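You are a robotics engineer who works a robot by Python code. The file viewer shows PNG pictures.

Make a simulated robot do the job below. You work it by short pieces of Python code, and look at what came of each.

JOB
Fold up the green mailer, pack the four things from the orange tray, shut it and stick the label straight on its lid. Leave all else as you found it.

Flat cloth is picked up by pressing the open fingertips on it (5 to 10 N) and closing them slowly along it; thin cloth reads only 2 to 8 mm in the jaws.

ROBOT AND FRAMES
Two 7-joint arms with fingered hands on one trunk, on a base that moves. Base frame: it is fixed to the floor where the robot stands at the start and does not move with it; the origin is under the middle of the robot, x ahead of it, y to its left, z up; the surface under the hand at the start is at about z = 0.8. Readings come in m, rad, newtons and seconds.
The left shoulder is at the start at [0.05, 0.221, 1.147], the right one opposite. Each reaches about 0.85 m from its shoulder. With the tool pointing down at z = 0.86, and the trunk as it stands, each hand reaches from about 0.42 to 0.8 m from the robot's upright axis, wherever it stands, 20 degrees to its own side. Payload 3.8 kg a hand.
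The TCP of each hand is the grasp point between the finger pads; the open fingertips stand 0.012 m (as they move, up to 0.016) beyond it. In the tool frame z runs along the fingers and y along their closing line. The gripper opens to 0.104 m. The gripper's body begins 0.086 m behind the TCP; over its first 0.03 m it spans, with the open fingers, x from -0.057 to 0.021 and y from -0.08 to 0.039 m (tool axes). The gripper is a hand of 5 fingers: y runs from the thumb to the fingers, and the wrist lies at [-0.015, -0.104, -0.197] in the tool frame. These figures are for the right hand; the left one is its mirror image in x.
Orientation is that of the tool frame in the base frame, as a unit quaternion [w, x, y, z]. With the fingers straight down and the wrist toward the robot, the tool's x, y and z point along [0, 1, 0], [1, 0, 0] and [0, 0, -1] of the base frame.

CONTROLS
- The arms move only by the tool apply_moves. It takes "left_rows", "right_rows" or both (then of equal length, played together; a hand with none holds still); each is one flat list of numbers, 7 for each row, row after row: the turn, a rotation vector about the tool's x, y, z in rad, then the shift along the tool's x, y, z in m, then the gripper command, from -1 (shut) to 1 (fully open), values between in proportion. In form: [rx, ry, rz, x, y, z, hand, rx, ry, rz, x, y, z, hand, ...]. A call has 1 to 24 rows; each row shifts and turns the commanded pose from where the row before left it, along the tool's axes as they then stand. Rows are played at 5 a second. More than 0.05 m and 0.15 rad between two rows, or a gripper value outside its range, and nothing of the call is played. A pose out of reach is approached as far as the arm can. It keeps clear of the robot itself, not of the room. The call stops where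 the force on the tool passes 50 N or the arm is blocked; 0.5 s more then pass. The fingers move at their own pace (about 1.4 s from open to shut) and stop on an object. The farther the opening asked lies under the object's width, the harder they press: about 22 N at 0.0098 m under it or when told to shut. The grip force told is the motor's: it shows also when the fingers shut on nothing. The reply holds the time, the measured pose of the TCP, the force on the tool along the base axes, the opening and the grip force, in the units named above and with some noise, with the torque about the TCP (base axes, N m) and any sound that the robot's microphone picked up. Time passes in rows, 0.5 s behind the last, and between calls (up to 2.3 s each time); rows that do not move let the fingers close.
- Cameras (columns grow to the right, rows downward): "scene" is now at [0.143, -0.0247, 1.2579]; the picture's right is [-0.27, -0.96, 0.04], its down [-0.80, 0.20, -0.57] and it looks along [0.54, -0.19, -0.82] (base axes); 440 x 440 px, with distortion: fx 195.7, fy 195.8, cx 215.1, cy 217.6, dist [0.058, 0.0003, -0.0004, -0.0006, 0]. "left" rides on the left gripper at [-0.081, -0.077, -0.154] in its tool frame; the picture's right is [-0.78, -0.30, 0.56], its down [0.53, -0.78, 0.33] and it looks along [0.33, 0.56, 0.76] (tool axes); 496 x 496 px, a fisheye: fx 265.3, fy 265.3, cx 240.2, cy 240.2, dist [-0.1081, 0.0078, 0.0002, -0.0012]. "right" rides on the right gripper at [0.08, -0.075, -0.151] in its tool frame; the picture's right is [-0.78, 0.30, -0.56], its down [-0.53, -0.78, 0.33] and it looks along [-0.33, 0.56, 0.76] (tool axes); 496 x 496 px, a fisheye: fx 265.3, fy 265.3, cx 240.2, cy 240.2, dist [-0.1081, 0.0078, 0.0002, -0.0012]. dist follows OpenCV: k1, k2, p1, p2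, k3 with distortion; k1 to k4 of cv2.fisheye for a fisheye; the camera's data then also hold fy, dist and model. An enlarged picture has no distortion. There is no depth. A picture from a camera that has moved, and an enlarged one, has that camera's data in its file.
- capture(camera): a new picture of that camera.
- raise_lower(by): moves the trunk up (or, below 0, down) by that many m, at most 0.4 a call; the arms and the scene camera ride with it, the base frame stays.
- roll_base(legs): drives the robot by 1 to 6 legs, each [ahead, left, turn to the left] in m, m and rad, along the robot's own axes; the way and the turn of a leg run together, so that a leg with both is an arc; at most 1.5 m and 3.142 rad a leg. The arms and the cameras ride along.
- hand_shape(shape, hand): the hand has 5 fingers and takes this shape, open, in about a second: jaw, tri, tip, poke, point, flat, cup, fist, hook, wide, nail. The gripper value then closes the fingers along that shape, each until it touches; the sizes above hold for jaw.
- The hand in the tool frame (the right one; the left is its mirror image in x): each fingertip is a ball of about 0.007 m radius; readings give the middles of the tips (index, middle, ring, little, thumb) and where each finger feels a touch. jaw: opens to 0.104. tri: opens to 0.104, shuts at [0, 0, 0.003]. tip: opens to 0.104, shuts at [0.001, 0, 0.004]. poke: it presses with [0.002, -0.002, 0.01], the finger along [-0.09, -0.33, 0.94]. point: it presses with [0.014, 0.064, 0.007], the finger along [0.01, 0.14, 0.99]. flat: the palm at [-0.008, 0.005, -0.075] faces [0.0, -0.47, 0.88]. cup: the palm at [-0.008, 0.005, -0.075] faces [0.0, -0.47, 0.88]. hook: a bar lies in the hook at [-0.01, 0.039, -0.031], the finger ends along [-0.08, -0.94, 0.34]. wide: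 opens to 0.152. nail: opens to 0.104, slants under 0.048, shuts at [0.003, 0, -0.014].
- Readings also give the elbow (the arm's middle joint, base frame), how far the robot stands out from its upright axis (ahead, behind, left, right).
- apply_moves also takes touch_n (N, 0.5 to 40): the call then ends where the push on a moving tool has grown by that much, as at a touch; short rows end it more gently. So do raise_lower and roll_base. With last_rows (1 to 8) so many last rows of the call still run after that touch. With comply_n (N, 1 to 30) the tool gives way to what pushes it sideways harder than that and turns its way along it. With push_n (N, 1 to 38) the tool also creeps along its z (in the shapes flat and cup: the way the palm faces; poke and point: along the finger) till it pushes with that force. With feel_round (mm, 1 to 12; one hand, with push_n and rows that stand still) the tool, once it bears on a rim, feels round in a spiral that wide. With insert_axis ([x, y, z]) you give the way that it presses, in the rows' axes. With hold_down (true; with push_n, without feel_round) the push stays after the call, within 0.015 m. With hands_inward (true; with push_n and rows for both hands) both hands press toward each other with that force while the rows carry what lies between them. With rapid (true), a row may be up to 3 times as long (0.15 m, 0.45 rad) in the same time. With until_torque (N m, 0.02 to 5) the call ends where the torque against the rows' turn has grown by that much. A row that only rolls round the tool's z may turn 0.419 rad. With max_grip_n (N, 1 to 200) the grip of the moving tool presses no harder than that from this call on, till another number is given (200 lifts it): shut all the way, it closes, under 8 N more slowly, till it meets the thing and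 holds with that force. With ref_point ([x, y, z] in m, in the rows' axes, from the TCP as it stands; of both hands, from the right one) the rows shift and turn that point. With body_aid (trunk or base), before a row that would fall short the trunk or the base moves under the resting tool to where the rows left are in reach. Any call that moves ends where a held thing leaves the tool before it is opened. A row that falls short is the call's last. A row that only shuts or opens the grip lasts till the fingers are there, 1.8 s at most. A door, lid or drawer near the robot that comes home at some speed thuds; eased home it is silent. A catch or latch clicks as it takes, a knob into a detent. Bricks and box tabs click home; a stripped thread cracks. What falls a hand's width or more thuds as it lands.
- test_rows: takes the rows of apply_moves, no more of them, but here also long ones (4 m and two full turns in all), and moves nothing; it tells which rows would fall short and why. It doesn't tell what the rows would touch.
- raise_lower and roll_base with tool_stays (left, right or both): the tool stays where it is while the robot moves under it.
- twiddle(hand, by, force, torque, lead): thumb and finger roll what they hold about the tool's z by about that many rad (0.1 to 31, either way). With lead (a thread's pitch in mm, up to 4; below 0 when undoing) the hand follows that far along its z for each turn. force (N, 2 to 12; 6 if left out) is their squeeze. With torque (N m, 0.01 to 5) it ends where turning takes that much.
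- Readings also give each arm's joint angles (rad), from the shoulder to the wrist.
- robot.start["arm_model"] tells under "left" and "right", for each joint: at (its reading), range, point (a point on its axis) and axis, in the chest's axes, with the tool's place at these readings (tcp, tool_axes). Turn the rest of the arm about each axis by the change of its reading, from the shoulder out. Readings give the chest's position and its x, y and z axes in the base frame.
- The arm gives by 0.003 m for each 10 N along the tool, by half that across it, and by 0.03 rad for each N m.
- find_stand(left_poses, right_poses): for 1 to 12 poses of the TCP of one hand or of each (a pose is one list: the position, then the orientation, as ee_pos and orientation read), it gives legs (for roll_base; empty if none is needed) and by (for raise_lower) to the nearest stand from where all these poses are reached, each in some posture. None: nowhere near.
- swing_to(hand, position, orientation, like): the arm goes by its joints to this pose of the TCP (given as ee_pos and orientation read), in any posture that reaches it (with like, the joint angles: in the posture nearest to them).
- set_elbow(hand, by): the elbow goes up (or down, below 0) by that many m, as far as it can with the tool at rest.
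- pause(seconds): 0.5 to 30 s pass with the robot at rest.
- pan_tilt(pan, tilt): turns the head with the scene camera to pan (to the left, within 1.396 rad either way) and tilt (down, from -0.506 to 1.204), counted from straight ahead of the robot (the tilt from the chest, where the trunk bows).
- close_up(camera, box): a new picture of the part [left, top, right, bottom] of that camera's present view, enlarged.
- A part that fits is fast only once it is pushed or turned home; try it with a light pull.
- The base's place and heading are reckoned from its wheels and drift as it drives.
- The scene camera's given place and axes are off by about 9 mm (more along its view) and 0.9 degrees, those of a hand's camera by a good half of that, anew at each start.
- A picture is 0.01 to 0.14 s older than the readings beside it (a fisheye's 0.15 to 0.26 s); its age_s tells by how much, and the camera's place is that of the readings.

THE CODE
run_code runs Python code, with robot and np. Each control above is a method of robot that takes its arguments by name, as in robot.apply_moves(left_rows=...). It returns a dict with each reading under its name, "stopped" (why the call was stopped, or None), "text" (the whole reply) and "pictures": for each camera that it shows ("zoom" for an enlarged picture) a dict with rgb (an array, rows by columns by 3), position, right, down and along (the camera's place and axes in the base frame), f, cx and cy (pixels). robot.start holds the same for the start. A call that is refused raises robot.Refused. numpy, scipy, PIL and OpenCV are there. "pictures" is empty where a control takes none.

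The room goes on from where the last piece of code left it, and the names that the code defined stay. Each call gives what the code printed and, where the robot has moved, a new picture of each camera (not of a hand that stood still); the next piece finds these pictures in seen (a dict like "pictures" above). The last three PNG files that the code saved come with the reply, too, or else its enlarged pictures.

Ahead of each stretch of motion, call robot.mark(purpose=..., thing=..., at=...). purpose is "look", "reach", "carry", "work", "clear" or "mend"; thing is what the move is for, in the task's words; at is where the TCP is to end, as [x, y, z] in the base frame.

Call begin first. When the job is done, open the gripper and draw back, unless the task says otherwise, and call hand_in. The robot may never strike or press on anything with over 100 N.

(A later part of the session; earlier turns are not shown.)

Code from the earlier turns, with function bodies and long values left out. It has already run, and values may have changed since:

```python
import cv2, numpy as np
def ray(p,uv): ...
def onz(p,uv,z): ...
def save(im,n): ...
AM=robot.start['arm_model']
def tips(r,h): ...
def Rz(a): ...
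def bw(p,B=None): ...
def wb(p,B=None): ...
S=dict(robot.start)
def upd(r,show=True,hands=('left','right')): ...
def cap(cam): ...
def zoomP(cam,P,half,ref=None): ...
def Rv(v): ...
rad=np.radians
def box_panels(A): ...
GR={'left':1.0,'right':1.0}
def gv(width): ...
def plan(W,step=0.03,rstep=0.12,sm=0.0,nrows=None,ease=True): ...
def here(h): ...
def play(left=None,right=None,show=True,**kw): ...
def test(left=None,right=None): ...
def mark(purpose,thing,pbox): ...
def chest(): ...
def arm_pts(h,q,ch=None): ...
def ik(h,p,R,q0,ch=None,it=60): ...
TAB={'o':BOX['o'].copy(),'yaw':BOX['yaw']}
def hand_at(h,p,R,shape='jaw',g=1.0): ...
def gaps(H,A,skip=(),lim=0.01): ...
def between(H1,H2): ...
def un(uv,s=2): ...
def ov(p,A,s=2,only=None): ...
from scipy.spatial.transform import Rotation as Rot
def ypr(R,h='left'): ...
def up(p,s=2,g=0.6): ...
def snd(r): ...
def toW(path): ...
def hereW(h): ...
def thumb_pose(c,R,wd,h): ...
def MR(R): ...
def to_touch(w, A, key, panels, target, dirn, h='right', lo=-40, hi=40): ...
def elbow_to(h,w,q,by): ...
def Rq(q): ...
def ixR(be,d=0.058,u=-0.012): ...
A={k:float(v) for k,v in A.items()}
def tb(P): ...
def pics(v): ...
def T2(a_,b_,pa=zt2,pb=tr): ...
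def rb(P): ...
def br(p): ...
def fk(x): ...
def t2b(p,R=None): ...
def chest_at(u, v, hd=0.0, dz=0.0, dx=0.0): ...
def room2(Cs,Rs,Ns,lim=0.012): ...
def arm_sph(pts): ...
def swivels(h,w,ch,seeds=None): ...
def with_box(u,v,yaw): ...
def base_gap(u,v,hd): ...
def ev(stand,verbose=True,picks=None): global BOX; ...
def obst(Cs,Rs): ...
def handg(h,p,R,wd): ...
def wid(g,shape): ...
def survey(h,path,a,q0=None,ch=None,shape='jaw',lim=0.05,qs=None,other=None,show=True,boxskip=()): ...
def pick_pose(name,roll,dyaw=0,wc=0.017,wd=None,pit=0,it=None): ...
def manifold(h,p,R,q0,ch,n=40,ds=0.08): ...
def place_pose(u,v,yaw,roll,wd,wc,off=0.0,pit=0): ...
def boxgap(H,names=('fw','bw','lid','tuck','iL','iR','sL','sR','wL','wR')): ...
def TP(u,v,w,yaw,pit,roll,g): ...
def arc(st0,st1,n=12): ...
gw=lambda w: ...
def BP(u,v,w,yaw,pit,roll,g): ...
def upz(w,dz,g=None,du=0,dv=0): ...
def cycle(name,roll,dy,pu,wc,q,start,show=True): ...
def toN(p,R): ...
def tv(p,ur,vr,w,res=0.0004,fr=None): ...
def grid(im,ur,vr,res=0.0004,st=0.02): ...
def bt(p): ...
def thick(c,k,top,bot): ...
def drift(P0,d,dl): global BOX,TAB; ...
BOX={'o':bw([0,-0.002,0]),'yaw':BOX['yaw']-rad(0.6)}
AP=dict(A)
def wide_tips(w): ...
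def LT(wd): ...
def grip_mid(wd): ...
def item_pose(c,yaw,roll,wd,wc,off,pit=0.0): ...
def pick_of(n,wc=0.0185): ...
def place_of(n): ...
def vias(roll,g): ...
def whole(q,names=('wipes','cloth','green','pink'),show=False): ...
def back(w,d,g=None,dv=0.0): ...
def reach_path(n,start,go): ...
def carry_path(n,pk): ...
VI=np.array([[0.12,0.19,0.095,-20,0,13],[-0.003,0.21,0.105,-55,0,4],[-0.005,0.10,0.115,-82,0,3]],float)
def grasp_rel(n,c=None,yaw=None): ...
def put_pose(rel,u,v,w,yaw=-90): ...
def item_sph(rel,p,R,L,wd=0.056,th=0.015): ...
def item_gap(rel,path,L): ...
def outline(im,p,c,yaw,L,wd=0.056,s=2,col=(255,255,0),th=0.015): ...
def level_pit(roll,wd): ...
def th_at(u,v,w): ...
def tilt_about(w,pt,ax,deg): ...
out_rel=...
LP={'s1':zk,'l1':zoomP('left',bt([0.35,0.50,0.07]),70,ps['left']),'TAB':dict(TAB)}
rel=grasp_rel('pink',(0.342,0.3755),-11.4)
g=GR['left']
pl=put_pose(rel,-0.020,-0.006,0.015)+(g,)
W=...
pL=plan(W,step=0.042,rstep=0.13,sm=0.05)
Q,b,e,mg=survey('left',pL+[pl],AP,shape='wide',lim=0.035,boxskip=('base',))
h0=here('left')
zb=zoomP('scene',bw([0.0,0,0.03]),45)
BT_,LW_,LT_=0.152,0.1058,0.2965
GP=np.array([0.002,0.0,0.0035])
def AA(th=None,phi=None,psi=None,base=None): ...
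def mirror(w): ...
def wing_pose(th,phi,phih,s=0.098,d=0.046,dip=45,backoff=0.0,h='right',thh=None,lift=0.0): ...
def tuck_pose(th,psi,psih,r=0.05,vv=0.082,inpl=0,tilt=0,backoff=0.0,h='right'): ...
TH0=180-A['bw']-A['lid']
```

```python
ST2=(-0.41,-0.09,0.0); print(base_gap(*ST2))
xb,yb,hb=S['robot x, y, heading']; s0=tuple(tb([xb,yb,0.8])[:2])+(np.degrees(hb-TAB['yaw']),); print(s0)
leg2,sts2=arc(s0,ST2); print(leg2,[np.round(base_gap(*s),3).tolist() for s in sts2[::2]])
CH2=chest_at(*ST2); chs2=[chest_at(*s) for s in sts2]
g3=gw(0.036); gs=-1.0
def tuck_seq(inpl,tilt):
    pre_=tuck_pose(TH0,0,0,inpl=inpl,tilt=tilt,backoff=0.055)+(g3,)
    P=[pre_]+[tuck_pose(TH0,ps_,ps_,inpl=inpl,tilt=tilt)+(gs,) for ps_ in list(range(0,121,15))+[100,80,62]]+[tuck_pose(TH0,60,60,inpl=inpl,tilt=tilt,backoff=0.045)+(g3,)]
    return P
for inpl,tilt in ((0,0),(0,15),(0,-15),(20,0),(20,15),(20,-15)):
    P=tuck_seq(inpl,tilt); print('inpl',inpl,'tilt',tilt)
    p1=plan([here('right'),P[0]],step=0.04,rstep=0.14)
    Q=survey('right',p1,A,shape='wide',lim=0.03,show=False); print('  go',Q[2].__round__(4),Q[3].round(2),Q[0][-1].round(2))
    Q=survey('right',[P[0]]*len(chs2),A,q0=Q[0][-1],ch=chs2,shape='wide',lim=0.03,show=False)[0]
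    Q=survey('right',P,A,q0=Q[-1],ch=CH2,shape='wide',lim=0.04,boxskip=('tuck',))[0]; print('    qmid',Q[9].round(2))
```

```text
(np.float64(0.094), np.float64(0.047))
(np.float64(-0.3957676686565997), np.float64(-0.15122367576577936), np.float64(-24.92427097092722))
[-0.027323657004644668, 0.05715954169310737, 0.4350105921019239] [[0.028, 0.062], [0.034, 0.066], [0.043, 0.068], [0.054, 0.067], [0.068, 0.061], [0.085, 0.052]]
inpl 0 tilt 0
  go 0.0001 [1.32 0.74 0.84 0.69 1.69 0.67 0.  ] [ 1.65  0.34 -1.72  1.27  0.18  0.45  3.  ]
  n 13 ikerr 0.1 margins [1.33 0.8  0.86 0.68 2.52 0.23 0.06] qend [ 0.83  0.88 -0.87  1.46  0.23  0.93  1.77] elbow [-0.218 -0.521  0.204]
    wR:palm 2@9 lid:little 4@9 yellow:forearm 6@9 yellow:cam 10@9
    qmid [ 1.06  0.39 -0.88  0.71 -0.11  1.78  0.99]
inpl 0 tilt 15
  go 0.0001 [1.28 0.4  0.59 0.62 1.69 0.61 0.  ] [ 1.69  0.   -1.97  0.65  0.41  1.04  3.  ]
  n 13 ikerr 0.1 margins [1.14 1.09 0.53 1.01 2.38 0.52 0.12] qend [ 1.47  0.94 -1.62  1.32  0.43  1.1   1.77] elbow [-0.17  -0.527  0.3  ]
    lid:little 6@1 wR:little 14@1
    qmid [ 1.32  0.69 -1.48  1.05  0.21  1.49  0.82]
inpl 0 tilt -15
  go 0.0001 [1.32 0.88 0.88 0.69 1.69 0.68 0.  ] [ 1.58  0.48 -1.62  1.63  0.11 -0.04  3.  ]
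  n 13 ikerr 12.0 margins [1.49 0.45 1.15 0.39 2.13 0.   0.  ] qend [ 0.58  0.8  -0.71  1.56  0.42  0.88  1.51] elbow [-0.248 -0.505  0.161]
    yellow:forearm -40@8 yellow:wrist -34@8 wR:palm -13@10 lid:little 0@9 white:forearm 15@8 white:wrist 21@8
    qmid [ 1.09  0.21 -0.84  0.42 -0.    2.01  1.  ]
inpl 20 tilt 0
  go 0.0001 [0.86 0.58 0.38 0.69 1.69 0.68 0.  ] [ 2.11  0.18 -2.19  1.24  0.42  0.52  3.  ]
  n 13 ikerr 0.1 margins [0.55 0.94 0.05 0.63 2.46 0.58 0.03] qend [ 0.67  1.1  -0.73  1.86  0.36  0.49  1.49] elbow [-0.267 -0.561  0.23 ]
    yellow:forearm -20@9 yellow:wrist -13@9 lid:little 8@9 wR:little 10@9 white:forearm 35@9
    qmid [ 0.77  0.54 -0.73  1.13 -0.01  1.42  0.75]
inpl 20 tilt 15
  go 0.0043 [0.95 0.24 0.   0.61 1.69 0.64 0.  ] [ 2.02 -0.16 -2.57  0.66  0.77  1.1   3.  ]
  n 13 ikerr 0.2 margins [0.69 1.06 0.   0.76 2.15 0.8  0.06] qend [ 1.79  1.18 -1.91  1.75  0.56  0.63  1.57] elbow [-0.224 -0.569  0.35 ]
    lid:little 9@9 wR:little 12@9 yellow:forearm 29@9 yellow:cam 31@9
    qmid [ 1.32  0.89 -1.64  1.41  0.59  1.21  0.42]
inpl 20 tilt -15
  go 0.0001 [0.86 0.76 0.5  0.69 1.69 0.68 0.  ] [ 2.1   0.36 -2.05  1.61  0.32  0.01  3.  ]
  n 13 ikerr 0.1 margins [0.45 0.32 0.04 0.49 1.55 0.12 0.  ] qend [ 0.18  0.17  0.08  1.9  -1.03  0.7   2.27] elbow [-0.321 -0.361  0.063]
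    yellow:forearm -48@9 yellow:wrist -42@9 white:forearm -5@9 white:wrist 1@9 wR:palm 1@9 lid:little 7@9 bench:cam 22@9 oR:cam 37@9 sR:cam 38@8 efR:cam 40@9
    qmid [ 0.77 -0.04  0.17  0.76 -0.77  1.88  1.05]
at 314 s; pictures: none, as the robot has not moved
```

```python
rng=np.random.default_rng(1)
def sols(h,p,R,ch,n=60,dmin=0.7):
    lo,hi=np.array(AM[h]['range']).T; out=[]
    for i in range(n):
        q,e=ik(h,p,R,rng.uniform(lo*0.7,hi*0.7),ch,it=80)
        if e<5e-4 and all(np.abs(q-o).max()>dmin for o in out): out.append(q)
    return out
def wing_seq(h,dip=45,g=-1.0,the=52):
    P=[wing_pose(TH0,0,0,dip=dip,backoff=0.05,h=h)+(g3,)]
    P+=[wing_pose(th,phi,ph,dip=dip,h=h)+(g,) for th,phi,ph in ((TH0,0,0),(TH0,15,15),(TH0,30,30),(TH0,45,45),(TH0-1,60,56),(TH0-3,78,64),(91,98,68),(80,98,68),(70,98,68),(60,98,68),(the,98,68))]
    return P
for h,seq in (('right',tuck_seq(0,12)+wing_seq('right')),('left',wing_seq('left'))):
    print(h)
    for q in sols(h,seq[0][0],seq[0][1],CH2):
        Q,b,e,mg=survey(h,seq,A,q0=q,ch=CH2,shape='wide',show=False,boxskip=tuple(box_panels(A)))
        print('  ',q.round(2),tb(bw(arm_pts(h,q,CH2)[2][3])),'ik %.0f'%(e*1000),mg.round(2),'card %.0f yel %.0f'%(b['card/a'][0]*1000,b['yellow/a'][0]*1000),'end',Q[-1].round(1))
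```

```text
right
   [-0.93  2.52  0.37  1.34  1.11  1.06  2.54] [-0.134 -0.471  0.442] ik 114 [0.   0.   1.37 0.01 1.55 0.36 0.  ] card 410 yel 72 end [-1.2  2.3  0.8  2.5 -0.1 -1.6  3. ]
   [ 1.27  0.94 -1.18  1.34  2.83 -0.8   0.14] [-0.18  -0.528  0.276] ik 0 [1.33 0.84 0.8  0.21 0.   0.05 0.  ] card 403 yel 47 end [ 1.   0.7 -1.7  2.2 -0.8 -1.9  3. ]
   [ 0.79  0.29  0.05  1.34 -1.53  1.34 -2.54] [-0.169 -0.395  0.144] ik 281 [0.51 0.33 0.   0.21 0.   0.   0.  ] card 398 yel -6 end [ 2.   0.  -2.6  2.2 -2.7  2.   0.9]
   [ 1.   -0.23  0.72  1.34  0.89 -1.81  0.44] [-0.128 -0.263  0.176] ik 0 [1.09 0.01 1.85 0.21 1.2  0.   0.4 ] card 403 yel 47 end [-0.1  0.3 -0.7  2.2 -1.4 -1.1  2.6]
   [ 2.12 -0.16  2.53  1.34 -0.98 -1.76 -0.56] [-0.084 -0.279  0.441] ik 278 [0.8 0.  0.  0.  0.  0.  0. ] card 304 yel 34 end [ 0.9 -0.4 -1.2  0.  -1.4 -1.9  3. ]
   [ 1.76  0.94 -1.91  1.34 -2.84 -0.8  -0.22] [-0.167 -0.529  0.348] ik 50 [0.51 0.45 0.   0.21 0.   0.   0.66] card 398 yel 47 end [ 2.   0.  -2.6  2.2 -2.7  2.   0.9]
   [ 2.12  0.75 -2.54  1.34  0.87  0.95  2.63] [-0.146 -0.497  0.416] ik 45 [0.47 1.02 0.   0.21 1.9  0.05 0.  ] card 403 yel 47 end [ 1.   0.7 -1.7  2.2 -0.8 -1.9  3. ]
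   [ 1.65  0.96 -1.75  1.34  0.17  0.78  3.  ] [-0.171 -0.532  0.332] ik 45 [0.47 1.02 0.   0.21 1.94 0.05 0.  ] card 403 yel 47 end [ 1.   0.7 -1.7  2.2 -0.8 -1.9  3. ]
   [ 1.01  0.82 -0.75  1.34 -0.7   0.88 -2.79] [-0.184 -0.509  0.227] ik 482 [0.96 0.45 0.   0.21 0.   0.   0.  ] card 398 yel -13 end [ 2.   0.  -2.6  2.2 -2.7  2.   0.9]
   [-0.91  2.57  0.3   1.34 -1.96 -1.1  -0.62] [-0.131 -0.461  0.449] ik 74 [0.   0.   1.52 0.11 0.   0.14 0.25] card 407 yel 72 end [-1.2  2.6  0.8  2.4 -2.9  1.9  0.4]
   [ 2.13 -0.14  2.57  1.34  2.12  1.74  2.57] [-0.085 -0.285  0.445] ik 364 [0.8  0.08 0.   0.   0.   0.   0.  ] card 511 yel -44 end [1.2 0.2 2.  0.  2.9 1.2 3. ]
   [ 0.83  0.58 -0.3   1.34  1.99 -1.09  0.54] [-0.181 -0.461  0.174] ik 0 [1.78 0.56 1.11 0.21 0.69 0.03 0.12] card 403 yel 47 end [ 0.7  0.7 -1.5  2.2 -0.9 -1.8  2.9]
left
   [ 0.85  0.81 -0.35  1.68 -1.79  1.26 -2.4 ] [-0.204  0.337  0.209] ik 19 [0.93 0.38 0.   0.21 0.   0.   0.61] card 20 yel 272 end [ 2.  -0.  -2.6  2.2 -2.5  2.   1. ]
   [ 1.47  1.15 -1.26  1.68  1.79 -0.84  0.74] [-0.218  0.388  0.323] ik 0 [1.46 1.07 0.81 0.21 1.07 0.   0.  ] card 29 yel 278 end [ 1.   0.7 -1.7  2.2 -0.8 -2.   3. ]
   [ 2.34 -0.39  2.38  1.68 -1.28 -1.34 -0.89] [-0.123  0.041  0.495] ik 185 [0.43 0.   0.   0.17 1.58 0.   1.77] card 25 yel 396 end [ 1.8 -0.4  2.6  2.1  0.1 -2.  -1.2]
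   [ 1.34  1.13 -1.11  1.68 -1.41  0.89 -2.38] [-0.217  0.386  0.308] ik 19 [0.93 0.38 0.   0.21 0.   0.   0.62] card 27 yel 272 end [ 2.  -0.  -2.6  2.2 -2.5  2.   1. ]
   [-0.49  2.57  0.11  1.68  0.59  0.48  2.62] [-0.192  0.289  0.531] ik 117 [0.   0.   1.36 0.   1.91 0.33 0.  ] card 50 yel 342 end [-1.2  2.3  0.8  2.5 -0.1 -1.7  3. ]
   [ 0.78  0.26  0.14  1.68  0.86 -1.71  0.52] [-0.169  0.212  0.141] ik 0 [1.19 0.43 1.74 0.21 1.53 0.17 0.37] card 23 yel 278 end [ 0.   0.4 -0.8  2.2 -1.3 -1.3  2.6]
   [-0.51  2.45  0.23  1.68 -2.86 -0.44 -0.29] [-0.199  0.315  0.512] ik 74 [0.   0.   1.5  0.1  0.   0.12 2.55] card 50 yel 316 end [-1.2  2.6  0.8  2.4 -2.9  1.9  0.4]
   [ 2.34 -0.39  2.38  1.68  1.86  1.34  2.25] [-0.124  0.041  0.495] ik 191 [0.43 0.   0.   0.17 0.   0.14 0.48] card 36 yel 453 end [ 2.1 -0.4  2.6  2.3  2.9  1.9  1.9]
   [ 1.09 -0.39  0.77  1.68 -0.   -1.99 -0.09] [-0.122  0.04   0.205] ik 0 [0.91 0.   1.8  0.21 1.29 0.02 0.42] card 50 yel 278 end [-0.2  0.1 -0.6  2.2 -1.6 -0.9  2.6]
   [-0.8   2.1   0.77  1.68 -0.76  0.52 -2.68] [-0.215  0.375  0.428] ik 62 [0.   0.   1.54 0.1  1.95 0.13 0.  ] card 48 yel 316 end [-1.2  2.6  0.6  2.4 -0.  -1.9 -2.6]
   [ 2.46  0.97 -2.55  1.68  2.61 -0.47  0.31] [-0.212  0.364  0.452] ik 0 [0.5  1.07 0.   0.21 0.26 0.   0.  ] card 50 yel 278 end [ 1.   0.7 -1.7  2.2 -0.8 -2.   3. ]
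   [-0.83  2.08  0.81  1.68  2.34 -0.54  0.49] [-0.215  0.377  0.423] ik 138 [0.   0.   1.76 0.08 0.   0.14 1.75] card 47 yel 365 end [-1.2  2.6  0.5  2.4  2.9  1.9  0.5]
at 314 s; pictures: none, as the robot has not moved
```

```python
def wing_seq(h,dip=45,g=-1.0,the=52,sw=66,bo=0.04):
    P=[wing_pose(TH0,0,0,dip=dip,backoff=bo,h=h)+(g3,)]
    P+=[wing_pose(th,phi,ph,dip=dip,h=h)+(g,) for th,phi,ph in ((TH0,0,0),(TH0,15,15),(TH0,30,30),(TH0,45,44),(TH0-1,60,sw-11),(TH0-3,78,sw-3),(91,98,sw),(80,98,sw),(70,98,sw),(60,98,sw),(the,98,sw))]
    return P
for st,dz in (((-0.41,-0.09,0),0),((-0.44,-0.09,0),0),((-0.41,-0.09,0),0.08),((-0.38,-0.09,0),0.08)):
  ch=chest_at(*st,dz,-0.15*dz); print(st,dz)
  for sw in (66,56):
    for h,seq,q0 in (('right',tuck_seq(0,12)+wing_seq('right',sw=sw),[0.8,0.2,0.2,1.34,1.4,-1.5,0.5]),('left',wing_seq('left',sw=sw),[0.78,0.26,0.14,1.68,0.86,-1.71,0.52])):
        Q,b,e,mg=survey(h,seq,A,q0=q0,ch=ch,shape='wide',show=False,boxskip=tuple(box_panels(A)))
        print('  ',sw,h,'ik %.0f'%(e*1000),mg.round(2),'card %.0f yel %.0f bench %.0f'%(b['card/a'][0]*1000,b['yellow/a'][0]*1000,b['bench/a'][0]*1000),'end',Q[-1].round(1))
ch=chest_at(-0.41,-0.09,0)
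print(survey('right',tuck_seq(0,12)+wing_seq('right'),A,q0=[0.8,0.2,0.2,1.34,1.4,-1.5,0.5],ch=ch,shape='wide',show=False)[0].round(2))
print(survey('left',wing_seq('left'),A,q0=[0.78,0.26,0.14,1.68,0.86,-1.71,0.52],ch=ch,shape='wide',show=False)[0].round(2))
```

```text
(-0.41, -0.09, 0) 0
   66 right ik 0 [1.34 0.34 1.62 0.19 1.01 0.09 0.32] card 409 yel 47 bench 77 end [ 0.2  0.5 -0.9  2.2 -1.2 -1.4  2.7]
   66 left ik 0 [1.17 0.44 1.77 0.2  1.53 0.18 0.38] card 26 yel 284 bench 76 end [ 0.   0.4 -0.8  2.2 -1.3 -1.2  2.6]
   56 right ik 0 [1.17 0.34 1.8  0.13 1.01 0.09 0.42] card 441 yel 47 bench 76 end [ 0.   0.6 -0.8  2.2 -1.2 -1.1  2.6]
   56 left ik 0 [1.   0.48 1.95 0.13 1.5  0.27 0.48] card 26 yel 312 bench 75 end [-0.1  0.4 -0.6  2.2 -1.4 -0.9  2.5]
(-0.44, -0.09, 0) 0
   66 right ik 0 [1.37 0.36 1.68 0.28 1.03 0.08 0.34] card 409 yel 47 bench 77 end [ 0.2  0.5 -0.9  2.1 -1.2 -1.3  2.7]
   66 left ik 0 [1.21 0.42 1.82 0.28 1.57 0.23 0.4 ] card 29 yel 284 bench 76 end [ 0.1  0.3 -0.7  2.1 -1.3 -1.2  2.6]
   56 right ik 0 [1.21 0.36 1.86 0.22 1.03 0.08 0.45] card 441 yel 47 bench 76 end [ 0.1  0.5 -0.7  2.2 -1.2 -1.   2.6]
   56 left ik 0 [1.06 0.46 1.99 0.22 1.54 0.31 0.52] card 29 yel 312 bench 75 end [-0.1  0.3 -0.6  2.2 -1.3 -0.9  2.5]
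(-0.41, -0.09, 0) 0.08
   66 right ik 0 [1.07 0.36 1.89 0.36 1.05 0.01 0.14] card 409 yel 47 bench 77 end [-0.1  0.3 -0.7  1.9 -1.5 -1.   2.9]
   66 left ik 0 [0.97 0.25 1.99 0.36 1.21 0.47 0.14] card 37 yel 284 bench 76 end [-0.2  0.1 -0.6  1.9 -1.7 -0.9  2.9]
   56 right ik 0 [0.94 0.36 2.07 0.31 1.05 0.01 0.17] card 441 yel 47 bench 76 end [-0.2  0.2 -0.5  2.  -1.7 -0.7  2.8]
   56 left ik 0 [0.85 0.3  2.15 0.3  1.05 0.47 0.14] card 37 yel 312 bench 75 end [-0.3  0.1 -0.4  2.  -1.8 -0.6  2.9]
(-0.38, -0.09, 0) 0.08
   66 right ik 0 [0.99 0.34 1.87 0.28 1.02 0.03 0.12] card 409 yel 47 bench 77 end [-0.2  0.3 -0.7  2.  -1.6 -1.1  2.9]
   66 left ik 0 [0.89 0.26 1.96 0.28 1.17 0.44 0.12] card 35 yel 284 bench 76 end [-0.3  0.2 -0.6  2.  -1.7 -1.   2.9]
   56 right ik 0 [0.86 0.34 2.04 0.22 1.02 0.03 0.14] card 441 yel 47 bench 76 end [-0.3  0.3 -0.5  2.  -1.7 -0.8  2.9]
   56 left ik 0 [0.75 0.3  2.12 0.22 1.01 0.44 0.1 ] card 35 yel 312 bench 75 end [-0.4  0.1 -0.4  2.  -1.8 -0.7  2.9]
[[ 0.81  0.14  0.22  1.34  1.43 -1.47  0.59]
 [ 0.74  0.06  0.15  1.47  1.36 -1.4   0.66]
 [ 0.7   0.03  0.19  1.5   1.44 -1.37  0.37]
 [ 0.67  0.    0.22  1.5   1.53 -1.37  0.08]
 [ 0.66 -0.03  0.25  1.47  1.62 -1.41 -0.23]
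 [ 0.66 -0.05  0.27  1.42  1.71 -1.48 -0.53]
 [ 0.68 -0.06  0.29  1.34  1.78 -1.57 -0.83]
 [ 0.72 -0.05  0.3   1.24  1.83 -1.68 -1.12]
 [ 0.78 -0.04  0.3   1.12  1.86 -1.8  -1.41]
 [ 0.85 -0.01  0.29  0.99  1.85 -1.91 -1.72]
 [ 0.76 -0.04  0.3   1.17  1.85 -1.76 -1.32]
 [ 0.69 -0.05  0.29  1.31  1.81 -1.6  -0.93]
 [ 0.66 -0.04  0.26  1.41  1.73 -1.48 -0.57]
 [ 0.71  0.04  0.31  1.35  1.77 -1.53 -0.52]
 [ 0.79  0.42 -0.04  1.64  1.03 -1.56  0.59]
 [ 0.72  0.38 -0.07  1.68  0.98 -1.5   0.61]
 [ 0.61  0.4  -0.1   1.92  0.75 -1.48  0.92]
 [ 0.55  0.38 -0.17  2.09  0.47 -1.54  1.22]
 [ 0.56  0.34 -0.3   2.18  0.18 -1.67  1.46]
 [ 0.58  0.29 -0.43  2.21 -0.06 -1.79  1.63]
 [ 0.59  0.24 -0.55  2.2  -0.25 -1.88  1.76]
 [ 0.57  0.23 -0.64  2.21 -0.38 -1.87  1.85]
 [ 0.42  0.34 -0.73  2.3  -0.55 -1.69  2.02]
 [ 0.3   0.44 -0.82  2.32 -0.76 -1.54  2.23]
 [ 0.22  0.52 -0.89  2.27 -1.01 -1.42  2.47]
 [ 0.19  0.54 -0.94  2.18 -1.21 -1.37  2.68]]
[[ 0.76  0.25  0.13  1.69  0.85 -1.69  0.53]
 [ 0.69  0.2   0.09  1.73  0.8  -1.63  0.53]
 [ 0.57  0.18  0.05  1.96  0.58 -1.61  0.79]
 [ 0.5   0.15 -0.05  2.12  0.29 -1.63  1.05]
 [ 0.48  0.11 -0.19  2.2  -0.01 -1.71  1.27]
 [ 0.48  0.08 -0.33  2.22 -0.27 -1.78  1.44]
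 [ 0.47  0.04 -0.45  2.21 -0.47 -1.83  1.57]
 [ 0.44  0.04 -0.54  2.22 -0.59 -1.8   1.68]
 [ 0.27  0.16 -0.63  2.31 -0.72 -1.6   1.87]
 [ 0.14  0.27 -0.7   2.32 -0.9  -1.42  2.1 ]
 [ 0.05  0.36 -0.76  2.26 -1.13 -1.29  2.38]
 [ 0.01  0.4  -0.8   2.17 -1.33 -1.24  2.62]]
at 314 s; pictures: none, as the robot has not moved
```

```python
ST2=(-0.425,-0.09,0.5); leg2,sts2=arc(s0,ST2); CH2=chest_at(*ST2); chs2=[chest_at(*s) for s in sts2]; CH=chest()
h0=here('left'); go=gw(0.104)
s1=(h0[0]+[0,0,0.0005],h0[1],gw(0.096)); s2=(h0[0]+[0,0,0.003],h0[1],go)
LPRE=wing_pose(TH0,0,0,backoff=0.05,h='left')+(g3,)
W=[s2,upz(s2,0.04,du=0.006),BP(0.0,0.0,0.125,-84,0,10,go),BP(0.005,0.11,0.16,-55,5,-8,gw(0.07)),(LPRE[0]+[-0.055,0.012,-0.005],Rz(rad(-12))@LPRE[1],g3),LPRE]
print(ypr(LPRE[1]),LPRE[0])
pL=[h0,s1,s2]+plan(W,step=0.04,rstep=0.13,sm=0.05)[1:]
Q,b,e,mg=survey('left',pL,AP,shape='wide',lim=0.04,boxskip=('base',))
Q2,b,e,mg=survey('left',[LPRE]*len(chs2),AP,q0=Q[-1],ch=chs2,shape='wide',lim=0.05)
# right arm
RPRE=tuck_pose(TH0,0,0,tilt=12,backoff=0.075)+(g3,)
qT,e=ik('right',RPRE[0],RPRE[1],[0.83,0.3,0.0,1.3,1.6,-1.35,0.59],CH2); print(qT.round(2),e)
qn=np.array(S['right_joint angles']); qs=[qn+(qT-qn)*t for t in np.linspace(0,1,15)]
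pth=[arm_pts('right',q,CH)[:2]+(g3,) for q in qs]; print(np.array([tb(bw(w[0])) for w in pth])[::2])
survey('right',pth,AP,ch=CH,qs=qs,shape='wide',lim=0.12)
pth=[arm_pts('right',qT,c)[:2]+(g3,) for c in chs2]; survey('right',pth,AP,ch=chs2,qs=[qT]*len(chs2),shape='wide',lim=0.06); print(np.array([w[0] for w in pth])[::2])
```

```text
(np.float64(0.0), np.float64(-8.0), np.float64(-45.0)) [0.098 0.191 0.209]
  n 20 ikerr 0.1 margins [0.82 1.01 1.56 0.06 1.39 0.19 2.17] qend [ 0.06  0.7   0.92  1.91  1.32 -1.67  0.56] elbow [-0.169  0.217  0.14 ]
    wL:ring 2@14 fw:thumb 3@0 lid:ring 13@11 bench:index 14@0 card:forearm 16@18 tuck:little 21@10 iR:middle 28@2 sR:middle 29@3 efR:middle 32@2 oR:middle 35@2 ebR:ring 36@2
  n 11 ikerr 0.0 margins [1.21 1.   1.65 0.6  1.54 0.34 2.32] qend [ 0.85  0.59 -0.19  1.6   1.18 -1.42  0.66] elbow [-0.198  0.293  0.181]
    card:forearm 16@6 wL:middle 22@0
[ 0.86  0.32  0.05  1.2   1.64 -1.36  0.53] 2.2673349993479397e-05
[[-0.056 -0.517  0.169]
 [ 0.037 -0.453  0.291]
 [ 0.1   -0.483  0.425]
 [ 0.141 -0.586  0.487]
 [ 0.169 -0.683  0.445]
 [ 0.182 -0.699  0.345]
 [ 0.165 -0.635  0.271]
 [ 0.103 -0.558  0.264]]
  n 14 ikerr 0.0 margins [1.65 0.72 1.5  0.69 1.22 0.64 0.91] qend [ 0.86  0.32  0.05  1.2   1.64 -1.36  0.53] elbow [-0.297 -0.543  0.161]
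    yellow:middle 106@0
  n 11 ikerr 0.0 margins [2.02 0.72 2.51 1.17 1.22 0.64 2.47] qend [ 0.86  0.32  0.05  1.2   1.64 -1.36  0.53] elbow [-0.168 -0.401  0.161]
    wR:little 49@11 tuck:middle 51@11 lid:ring 55@11
[[ 0.02  -0.472  0.264]
 [ 0.049 -0.419  0.264]
 [ 0.073 -0.364  0.264]
 [ 0.093 -0.307  0.264]
 [ 0.108 -0.248  0.264]
 [ 0.119 -0.189  0.264]]
at 314 s; pictures: none, as the robot has not moved
```

```python
w_=wing_pose(TH0,0,0,s=0.098+0.055,d=0.046+0.012,h='left'); LPRE=w_+(g3,)
W=[s2,upz(s2,0.04,du=0.008),BP(0.0,0.0,0.125,-84,0,8,go),BP(-0.012,0.09,0.165,-62,0,-5,gw(0.07)),BP(0.005,0.16,0.21,-30,-4,-28,g3),(LPRE[0]+[-0.04,0.008,0.003],Rz(rad(-10))@LPRE[1],g3),LPRE]
pL=[h0,s1,s2]+plan(W,step=0.04,rstep=0.13,sm=0.05)[1:]
Q,b,e,mg=survey('left',pL,AP,shape='wide',lim=0.045,boxskip=('base',))
Q2,b,e,mg=survey('left',[LPRE]*len(chs2),AP,q0=Q[-1],ch=chs2,shape='wide',lim=0.06)
Q3,b,e,mg=survey('left',[LPRE]+wing_seq('left')[1:],AP,q0=Q2[-1],ch=CH2,shape='wide',lim=0.06,boxskip=tuple(box_panels(A)))
tt=test(left=pL)
```

```text
n 20 ikerr 0.1 margins [0.82 1.01 1.63 0.06 1.38 0.11 2.17] qend [ 0.12  0.72  0.86  1.95  1.3  -1.68  0.64] elbow [-0.155  0.214  0.145]
    fw:thumb 3@0 bench:index 14@0 wL:ring 16@19 iR:middle 28@2 lid:ring 28@12 sR:middle 29@3 tuck:little 30@10 efR:middle 32@2 oR:middle 35@2 ebR:ring 36@2 card:forearm 37@18 iL:thumb 45@3
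  n 11 ikerr 0.0 margins [1.27 0.97 1.7  0.56 1.56 0.33 2.25] qend [ 0.91  0.57 -0.24  1.61  1.16 -1.43  0.73] elbow [-0.185  0.286  0.189]
    wL:ring 22@0 card:forearm 33@6 lid:index 50@0 tuck:index 55@0
  n 11 ikerr 0.2 margins [1.58 0.76 1.42 0.24 1.71 0.09 0.26] qend [ 0.43  0.61 -1.14  2.13 -1.08 -1.56  2.74] elbow [-0.294  0.279  0.108]
    card:forearm 27@1 card:wrist 56@1
TEST 20 rows: every row is in reach
left fingertips at the last pose, as now bent (base frame): [[0.704, -0.166, 1.021], [0.707, -0.155, 1.011], [0.709, -0.14, 1.003], [0.718, -0.121, 1.002], [0.616, -0.127, 1.031]]
at 314 s; pictures: scene
```

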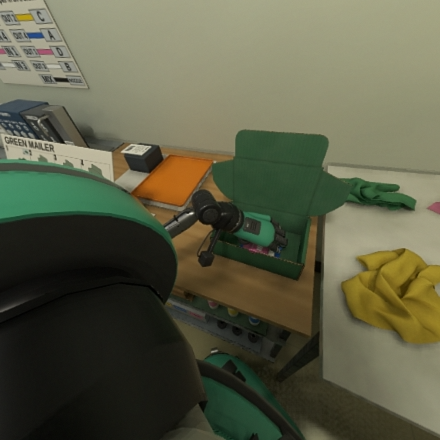

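```python
for k in (12,15,18,20):
    out=[]
    for q in manifold('left',pL[k][0],pL[k][1],Q[k],CH,n=8,ds=0.25):
        pts=arm_pts('left',q,CH)[2]; Hs=arm_sph(pts); e_=tb(bw(pts[3])); out.append('(%.2f,%.2f):%.0f'%(e_[1],e_[2],obst(Hs[0],Hs[1])['card'].min()*1000))
    print(k,' '.join(out))
out=[]
for q in manifold('left',LPRE[0],LPRE[1],Q2[-1],CH2,n=8,ds=0.25):
    pts=arm_pts('left',q,CH2)[2]; Hs=arm_sph(pts); e_=tb(bw(pts[3])); out.append('(%.2f,%.2f):%.0f'%(e_[1],e_[2],obst(Hs[0],Hs[1])['card'].min()*1000))
print('after drive',' '.join(out))
```

```text
12 (0.32,0.31):103 (0.32,0.30):101 (0.31,0.28):96 (0.30,0.25):93 (0.29,0.22):90 (0.27,0.19):87 (0.25,0.17):87 (0.22,0.14):88 (0.19,0.12):88
15 (0.32,0.31):86 (0.32,0.30):84 (0.31,0.27):80 (0.30,0.24):75 (0.29,0.22):69 (0.27,0.19):65 (0.25,0.17):62 (0.22,0.14):61 (0.19,0.13):63
18 (0.32,0.31):68 (0.32,0.29):64 (0.31,0.27):59 (0.30,0.24):52 (0.29,0.21):47 (0.27,0.19):42 (0.24,0.16):38 (0.22,0.14):37 (0.19,0.13):39 (0.17,0.12):42
20 (0.32,0.31):66 (0.32,0.29):61 (0.31,0.27):55 (0.30,0.24):50 (0.29,0.22):46 (0.27,0.19):42 (0.24,0.17):40 (0.21,0.14):42 (0.18,0.13):47 (0.15,0.12):53 (0.12,0.12):59
after drive (0.04,0.21):83 (0.07,0.19):78 (0.09,0.18):73 (0.12,0.16):65 (0.16,0.16):57 (0.19,0.16):50 (0.22,0.16):44 (0.26,0.17):39 (0.29,0.19):37 (0.31,0.21):39 (0.33,0.23):43 (0.35,0.26):47 (0.36,0.28):52 (0.37,0.30):57 (0.37,0.32):62 (0.37,0.34):67 (0.37,0.36):71
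at 314 s; pictures: none, as the robot has not moved
```

```python
mark('clear','pink lemon bottle',LPRE[0])
r=play(left=pL,max_grip_n=200); snd(r); print(tb(S['left_elbow']))
ps={c:cap(c) for c in ('scene','left')}
zb=zoomP('scene',bw([0.0,0,0.04]),60,ps['scene']); save(ov(zb,A),'a.png'); save(ov(ps['left'],A),'b.png')
zs=zoomP('scene',bt([0.3,0.40,0.03]),45,ps['scene']); save(up(zs),'c.png')
```

```text
t 319.3 stopped: None
  left box [0.101 0.168 0.227] F [-0.058 -0.129  0.3  ] w 0.0361 gf 0.0 q [-0.099, 0.855, 0.906, 1.948, 1.449, -1.506, 0.674]
  right box [-0.138 -0.426  0.167] F [-0.2    0.245 -0.2  ] w 0.0349 gf 0.0 q [1.319, 1.117, -1.061, 1.826, -1.173, 1.325, 2.086]
  | left joints allow a turn about the tool's z of: [2.094, -2.618]
  err left [ 0.183  0.605 -1.157] mm 0.1 deg
SOUND []
[-0.178  0.254  0.175]
at 319 s; pictures: scene, left, a.png, b.png, c.png
```

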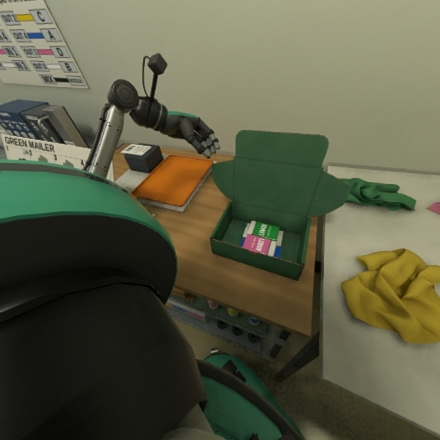

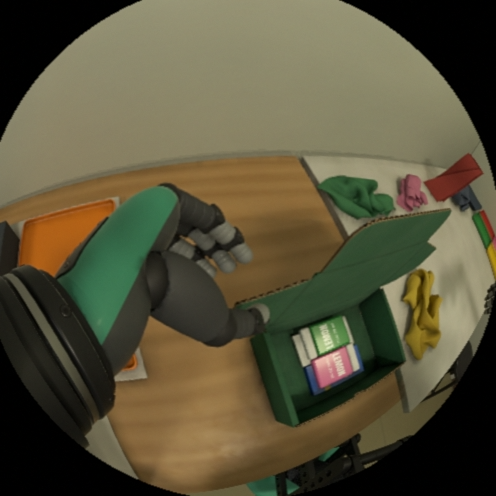

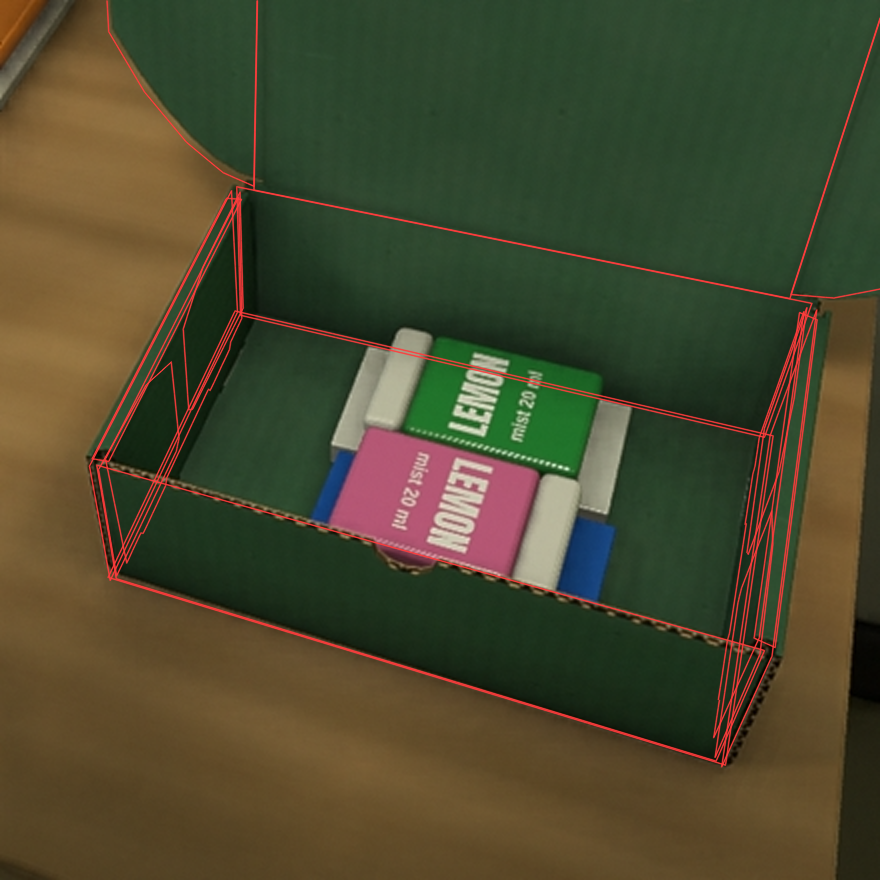

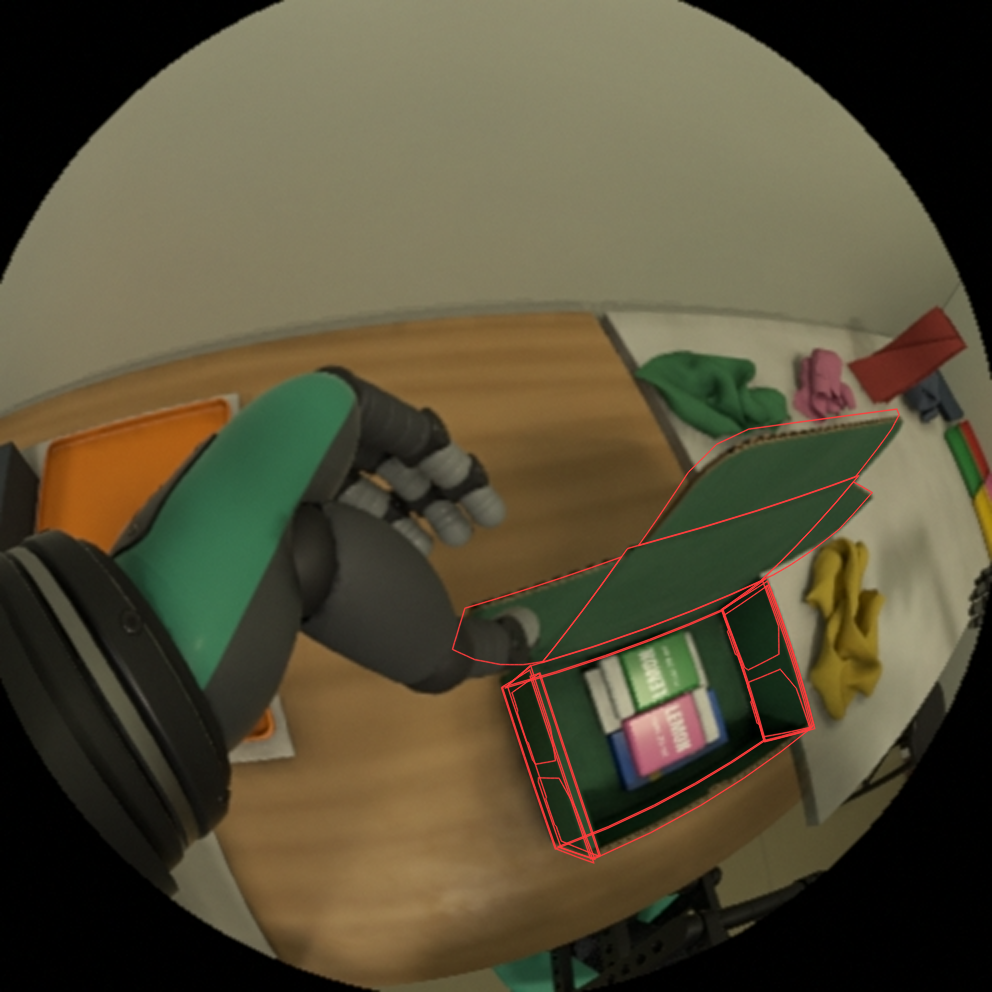

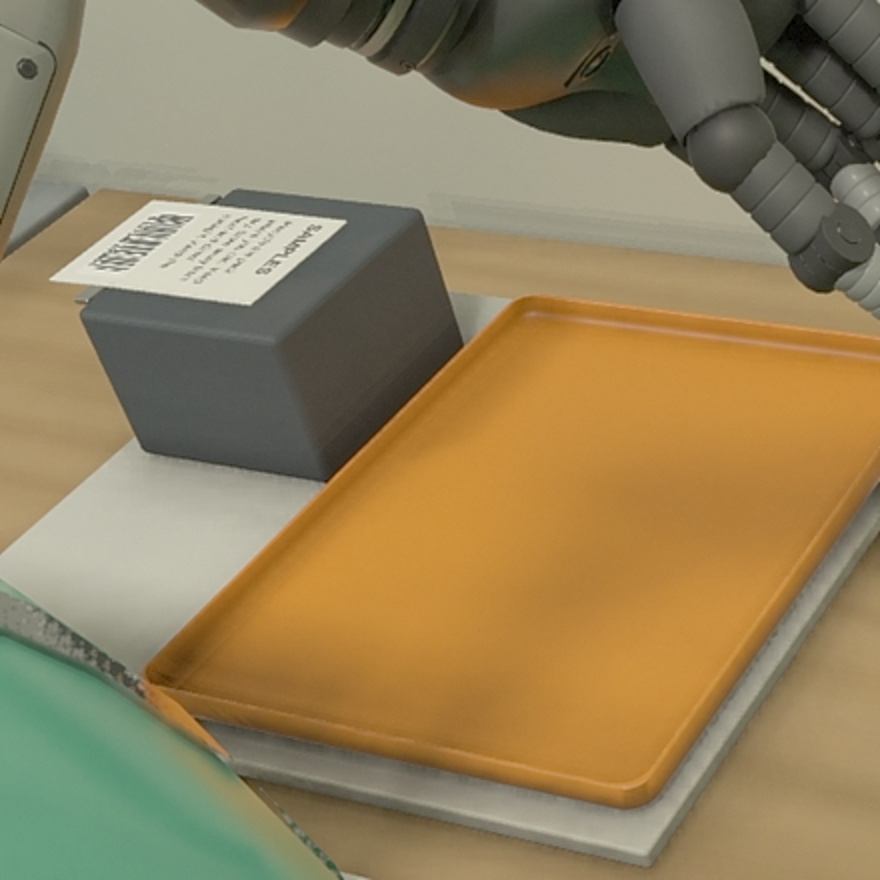

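```python
LP['s2']=zoomP('scene',bt([0.35,0.53,0.07]),20,ps['scene']); save(up(LP['s2']),'a.png')
pre={c:cap(c) for c in ('scene','left')}; pre['zl']=zoomP('left',bw([0,0,0.05]),110,pre['left'])
Q2,b,e,mg=survey('left',[here('left')]*len(chs2),AP,ch=chs2,shape='wide',lim=0.06)
Q3,b,e,mg=survey('left',[LPRE]+wing_seq('left')[1:],AP,q0=Q2[-1],ch=CH2,shape='wide',lim=0.06,boxskip=tuple(box_panels(A)))
```

```text
n 11 ikerr 0.1 margins [1.05 1.15 1.66 0.56 1.34 0.51 2.19] qend [ 0.99  0.75 -0.46  1.61  1.33 -1.27  0.79] elbow [-0.195  0.324  0.222]
    wL:ring 22@0 card:forearm 38@2 lid:index 51@0 tuck:index 56@0
  n 11 ikerr 0.1 margins [1.81 0.9  1.2  0.24 1.53 0.07 0.17] qend [ 0.66  0.67 -1.36  2.13 -0.96 -1.71  2.84] elbow [-0.252  0.293  0.137]
    card:forearm 23@1 card:wrist 56@1
at 319 s; pictures: a.png
```

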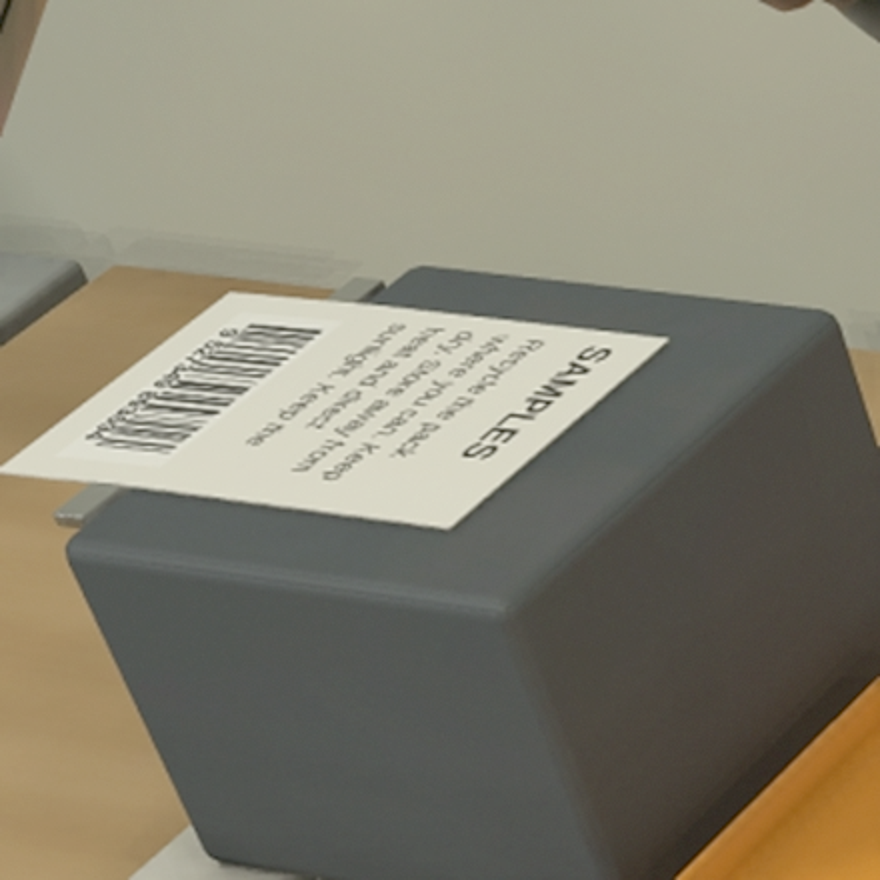

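```python
def tri2(obs):
    M=np.zeros((3,3)); b=np.zeros(3); Ls=[]
    for p,uv in obs:
        d=ray(p,un(uv))[0]; d=d/np.linalg.norm(d); N=np.eye(3)-np.outer(d,d); M+=N; b+=N@p['position']; Ls.append((N,p['position']))
    X=np.linalg.solve(M,b); return X,[round(float(np.linalg.norm(N@(X-c))*1000),1) for N,c in Ls]
for nm,obs in (('FR',[(LP['s2'],(452,528)),(LP['l1'],(619,528))]),('FL',[(LP['s1'],(33,461)),(LP['l1'],(496,702))]),('blockFR',[(LP['s2'],(512,612)),(LP['l1'],(690,592))]),('blockFL',[(LP['s2'],(68,548)),(LP['l1'],(537,757))])):
    X,e=tri2(obs); print(nm,tb(X),e)
for w in (0.075,0.08,0.085):
    C=np.array([tb(onz(LP['s2'],un(uv),0.8+w)).ravel() for uv in ((452,528),(668,339),(228,291),(-4,472))]); print(w,C.round(4).tolist(),np.linalg.norm(C-np.roll(C,1,0),axis=1))
for nm,uv,w in (('bar front-left',(55,515),0.077),('bar front-right',(82,517),0.077),('bar back-left',(360,279),0.077),('bar back-right',(385,281),0.077),('block BL',(410,266),0.076),('block BR',(835,312),0.076)):
    print(nm,tb(onz(LP['s2'],un(uv),0.8+w)).ravel())
```

```text
FR [0.306 0.489 0.083] [1.0, 1.0]
FL [0.302 0.604 0.082] [1.0, 1.0]
blockFR [0.286 0.46  0.08 ] [1.1, 1.1]
blockFL [0.284 0.57  0.08 ] [1.6, 1.6]
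0.075 [[0.3152, 0.4996, 0.075], [0.3924, 0.5026, 0.075], [0.3876, 0.6176, 0.075], [0.3096, 0.6144, 0.075]] [0.115 0.077 0.115 0.078]
0.08 [[0.3082, 0.4919, 0.08], [0.3844, 0.4948, 0.08], [0.3796, 0.6084, 0.08], [0.3026, 0.6052, 0.08]] [0.113 0.076 0.114 0.077]
0.085 [[0.3011, 0.4841, 0.085], [0.3765, 0.487, 0.085], [0.3717, 0.5993, 0.085], [0.2957, 0.5961, 0.085]] [0.112 0.075 0.112 0.076]
bar front-left [0.296 0.585 0.077]
bar front-right [0.296 0.578 0.077]
bar back-left [0.396 0.587 0.077]
bar back-right [0.397 0.58  0.077]
block BL [0.405 0.581 0.076]
block BR [0.409 0.471 0.076]
at 319 s; pictures: none, as the robot has not moved
```

```python
LAB={'FR':(0.306,0.489),'BR':(0.382,0.492),'BL':(0.377,0.605),'FL':(0.301,0.603),'w':0.082,'bar':0.582}
CH=chest(); pT,RT=arm_pts('right',qT,CH)[:2]
def wq(R):
    q=Rot.from_matrix(Rz(BOX['yaw'])@R).as_quat(); return [float(q[3]),float(q[0]),float(q[1]),float(q[2])]
mark('reach','tuck flap of the green mailer',pT)
try:
    r=robot.swing_to(hand='right',position=[float(x) for x in bw(pT)],orientation=wq(RT),like=[float(x) for x in qT]); upd(r); print(qT.round(2))
    r=robot.pan_tilt(pan=0.0,tilt=0.72); upd(r,False)
except robot.Refused as e: print('refused',e)
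```

```text
t 324.4 stopped: None
  left box [0.101 0.168 0.228] F [ 0.645 -0.29  -0.7  ] w 0.0357 gf 0.0 q [-0.098, 0.857, 0.908, 1.95, 1.45, -1.508, 0.675]
  right box [ 0.02  -0.472  0.266] F [-0.29  -0.645  1.1  ] w 0.0349 gf 0.1 q [1.265, 0.892, -1.121, 1.213, 2.786, -0.887, 0.157]
[ 0.86  0.32  0.05  1.2   1.64 -1.36  0.53]
at 326 s; pictures: scene, right
```

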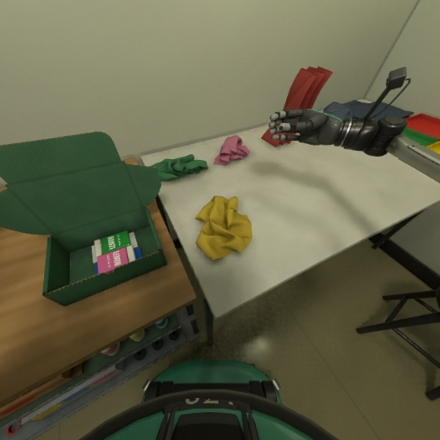

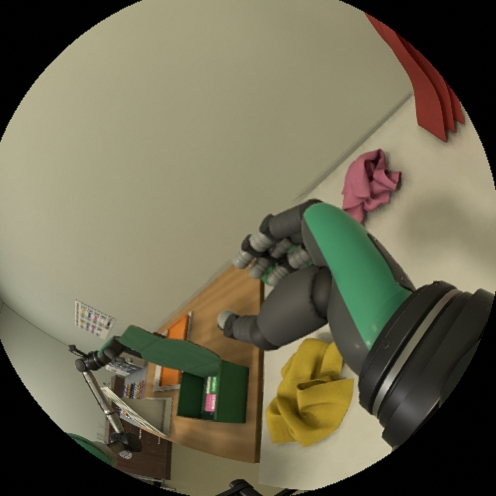

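```python
print(tb(S['right_elbow']))
r=robot.set_elbow(hand='right',by=-0.11); upd(r); print(tb(S['right_elbow']))
qn=np.array(S['right_joint angles'])
pth=[arm_pts('right',qn,c)[:2]+(g3,) for c in chs2]; _,b,_,_=survey('right',pth,AP,ch=chs2,qs=[qn]*len(chs2),shape='wide',lim=0.06)
if min(v[0] for v in b.values())>0.035:
    mark('reach','tuck flap of the green mailer',pth[-1][0])
    r=robot.roll_base(legs=[leg2],tool_stays='left'); upd(r)
    xb,yb,hb=S['robot x, y, heading']; print(tb([xb,yb,0.8]),np.degrees(hb-TAB['yaw']),tb(S['left_elbow']))
    ps={c:cap(c) for c in ('scene','left','right')}
    zl=zoomP('left',bw([0,0,0.08]),130,ps['left']); save(ov(zl,A),'a.png')
    zr=zoomP('right',bw([0.04,0,0.13]),130,ps['right']); save(ov(zr,A),'b.png')
    zb=zoomP('scene',bw([0.03,0,0.13]),95,ps['scene']); save(ov(zb,A),'c.png')
```

```text
[-0.359 -0.642  0.272]
t 327.8 stopped: None
  left box [0.102 0.169 0.228] F [-0.493  0.455  0.2  ] w 0.0357 gf 0.0 q [-0.099, 0.855, 0.908, 1.95, 1.449, -1.506, 0.674]
  right box [ 0.02  -0.471  0.264] F [ 0.774 -0.348  0.   ] w 0.0349 gf 0.0 q [0.86, 0.379, -0.023, 1.215, 1.717, -1.307, 0.536]
[-0.303 -0.556  0.164]
  n 11 ikerr 0.0 margins [2.01 0.78 2.54 1.18 1.15 0.7  2.47] qend [ 0.86  0.38 -0.02  1.22  1.72 -1.31  0.54] elbow [-0.172 -0.415  0.164]
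    wR:little 50@11 tuck:middle 51@11 lid:ring 54@11
t 332.2 stopped: None
  left box [0.1   0.177 0.227] F [-0.938  0.5   -0.3  ] w 0.0357 gf 0.1 q [0.981, 0.735, -0.433, 1.613, 1.311, -1.292, 0.791]
  right box [ 0.126 -0.149  0.264] F [-0.048  0.409  0.2  ] w 0.0349 gf 0.1 q [0.862, 0.38, -0.026, 1.213, 1.721, -1.307, 0.532]
[-0.421 -0.087  0.   ] 1.0880129280121507 [-0.2    0.326  0.221]
at 332 s; pictures: scene, right, left, a.png, b.png, c.png
```

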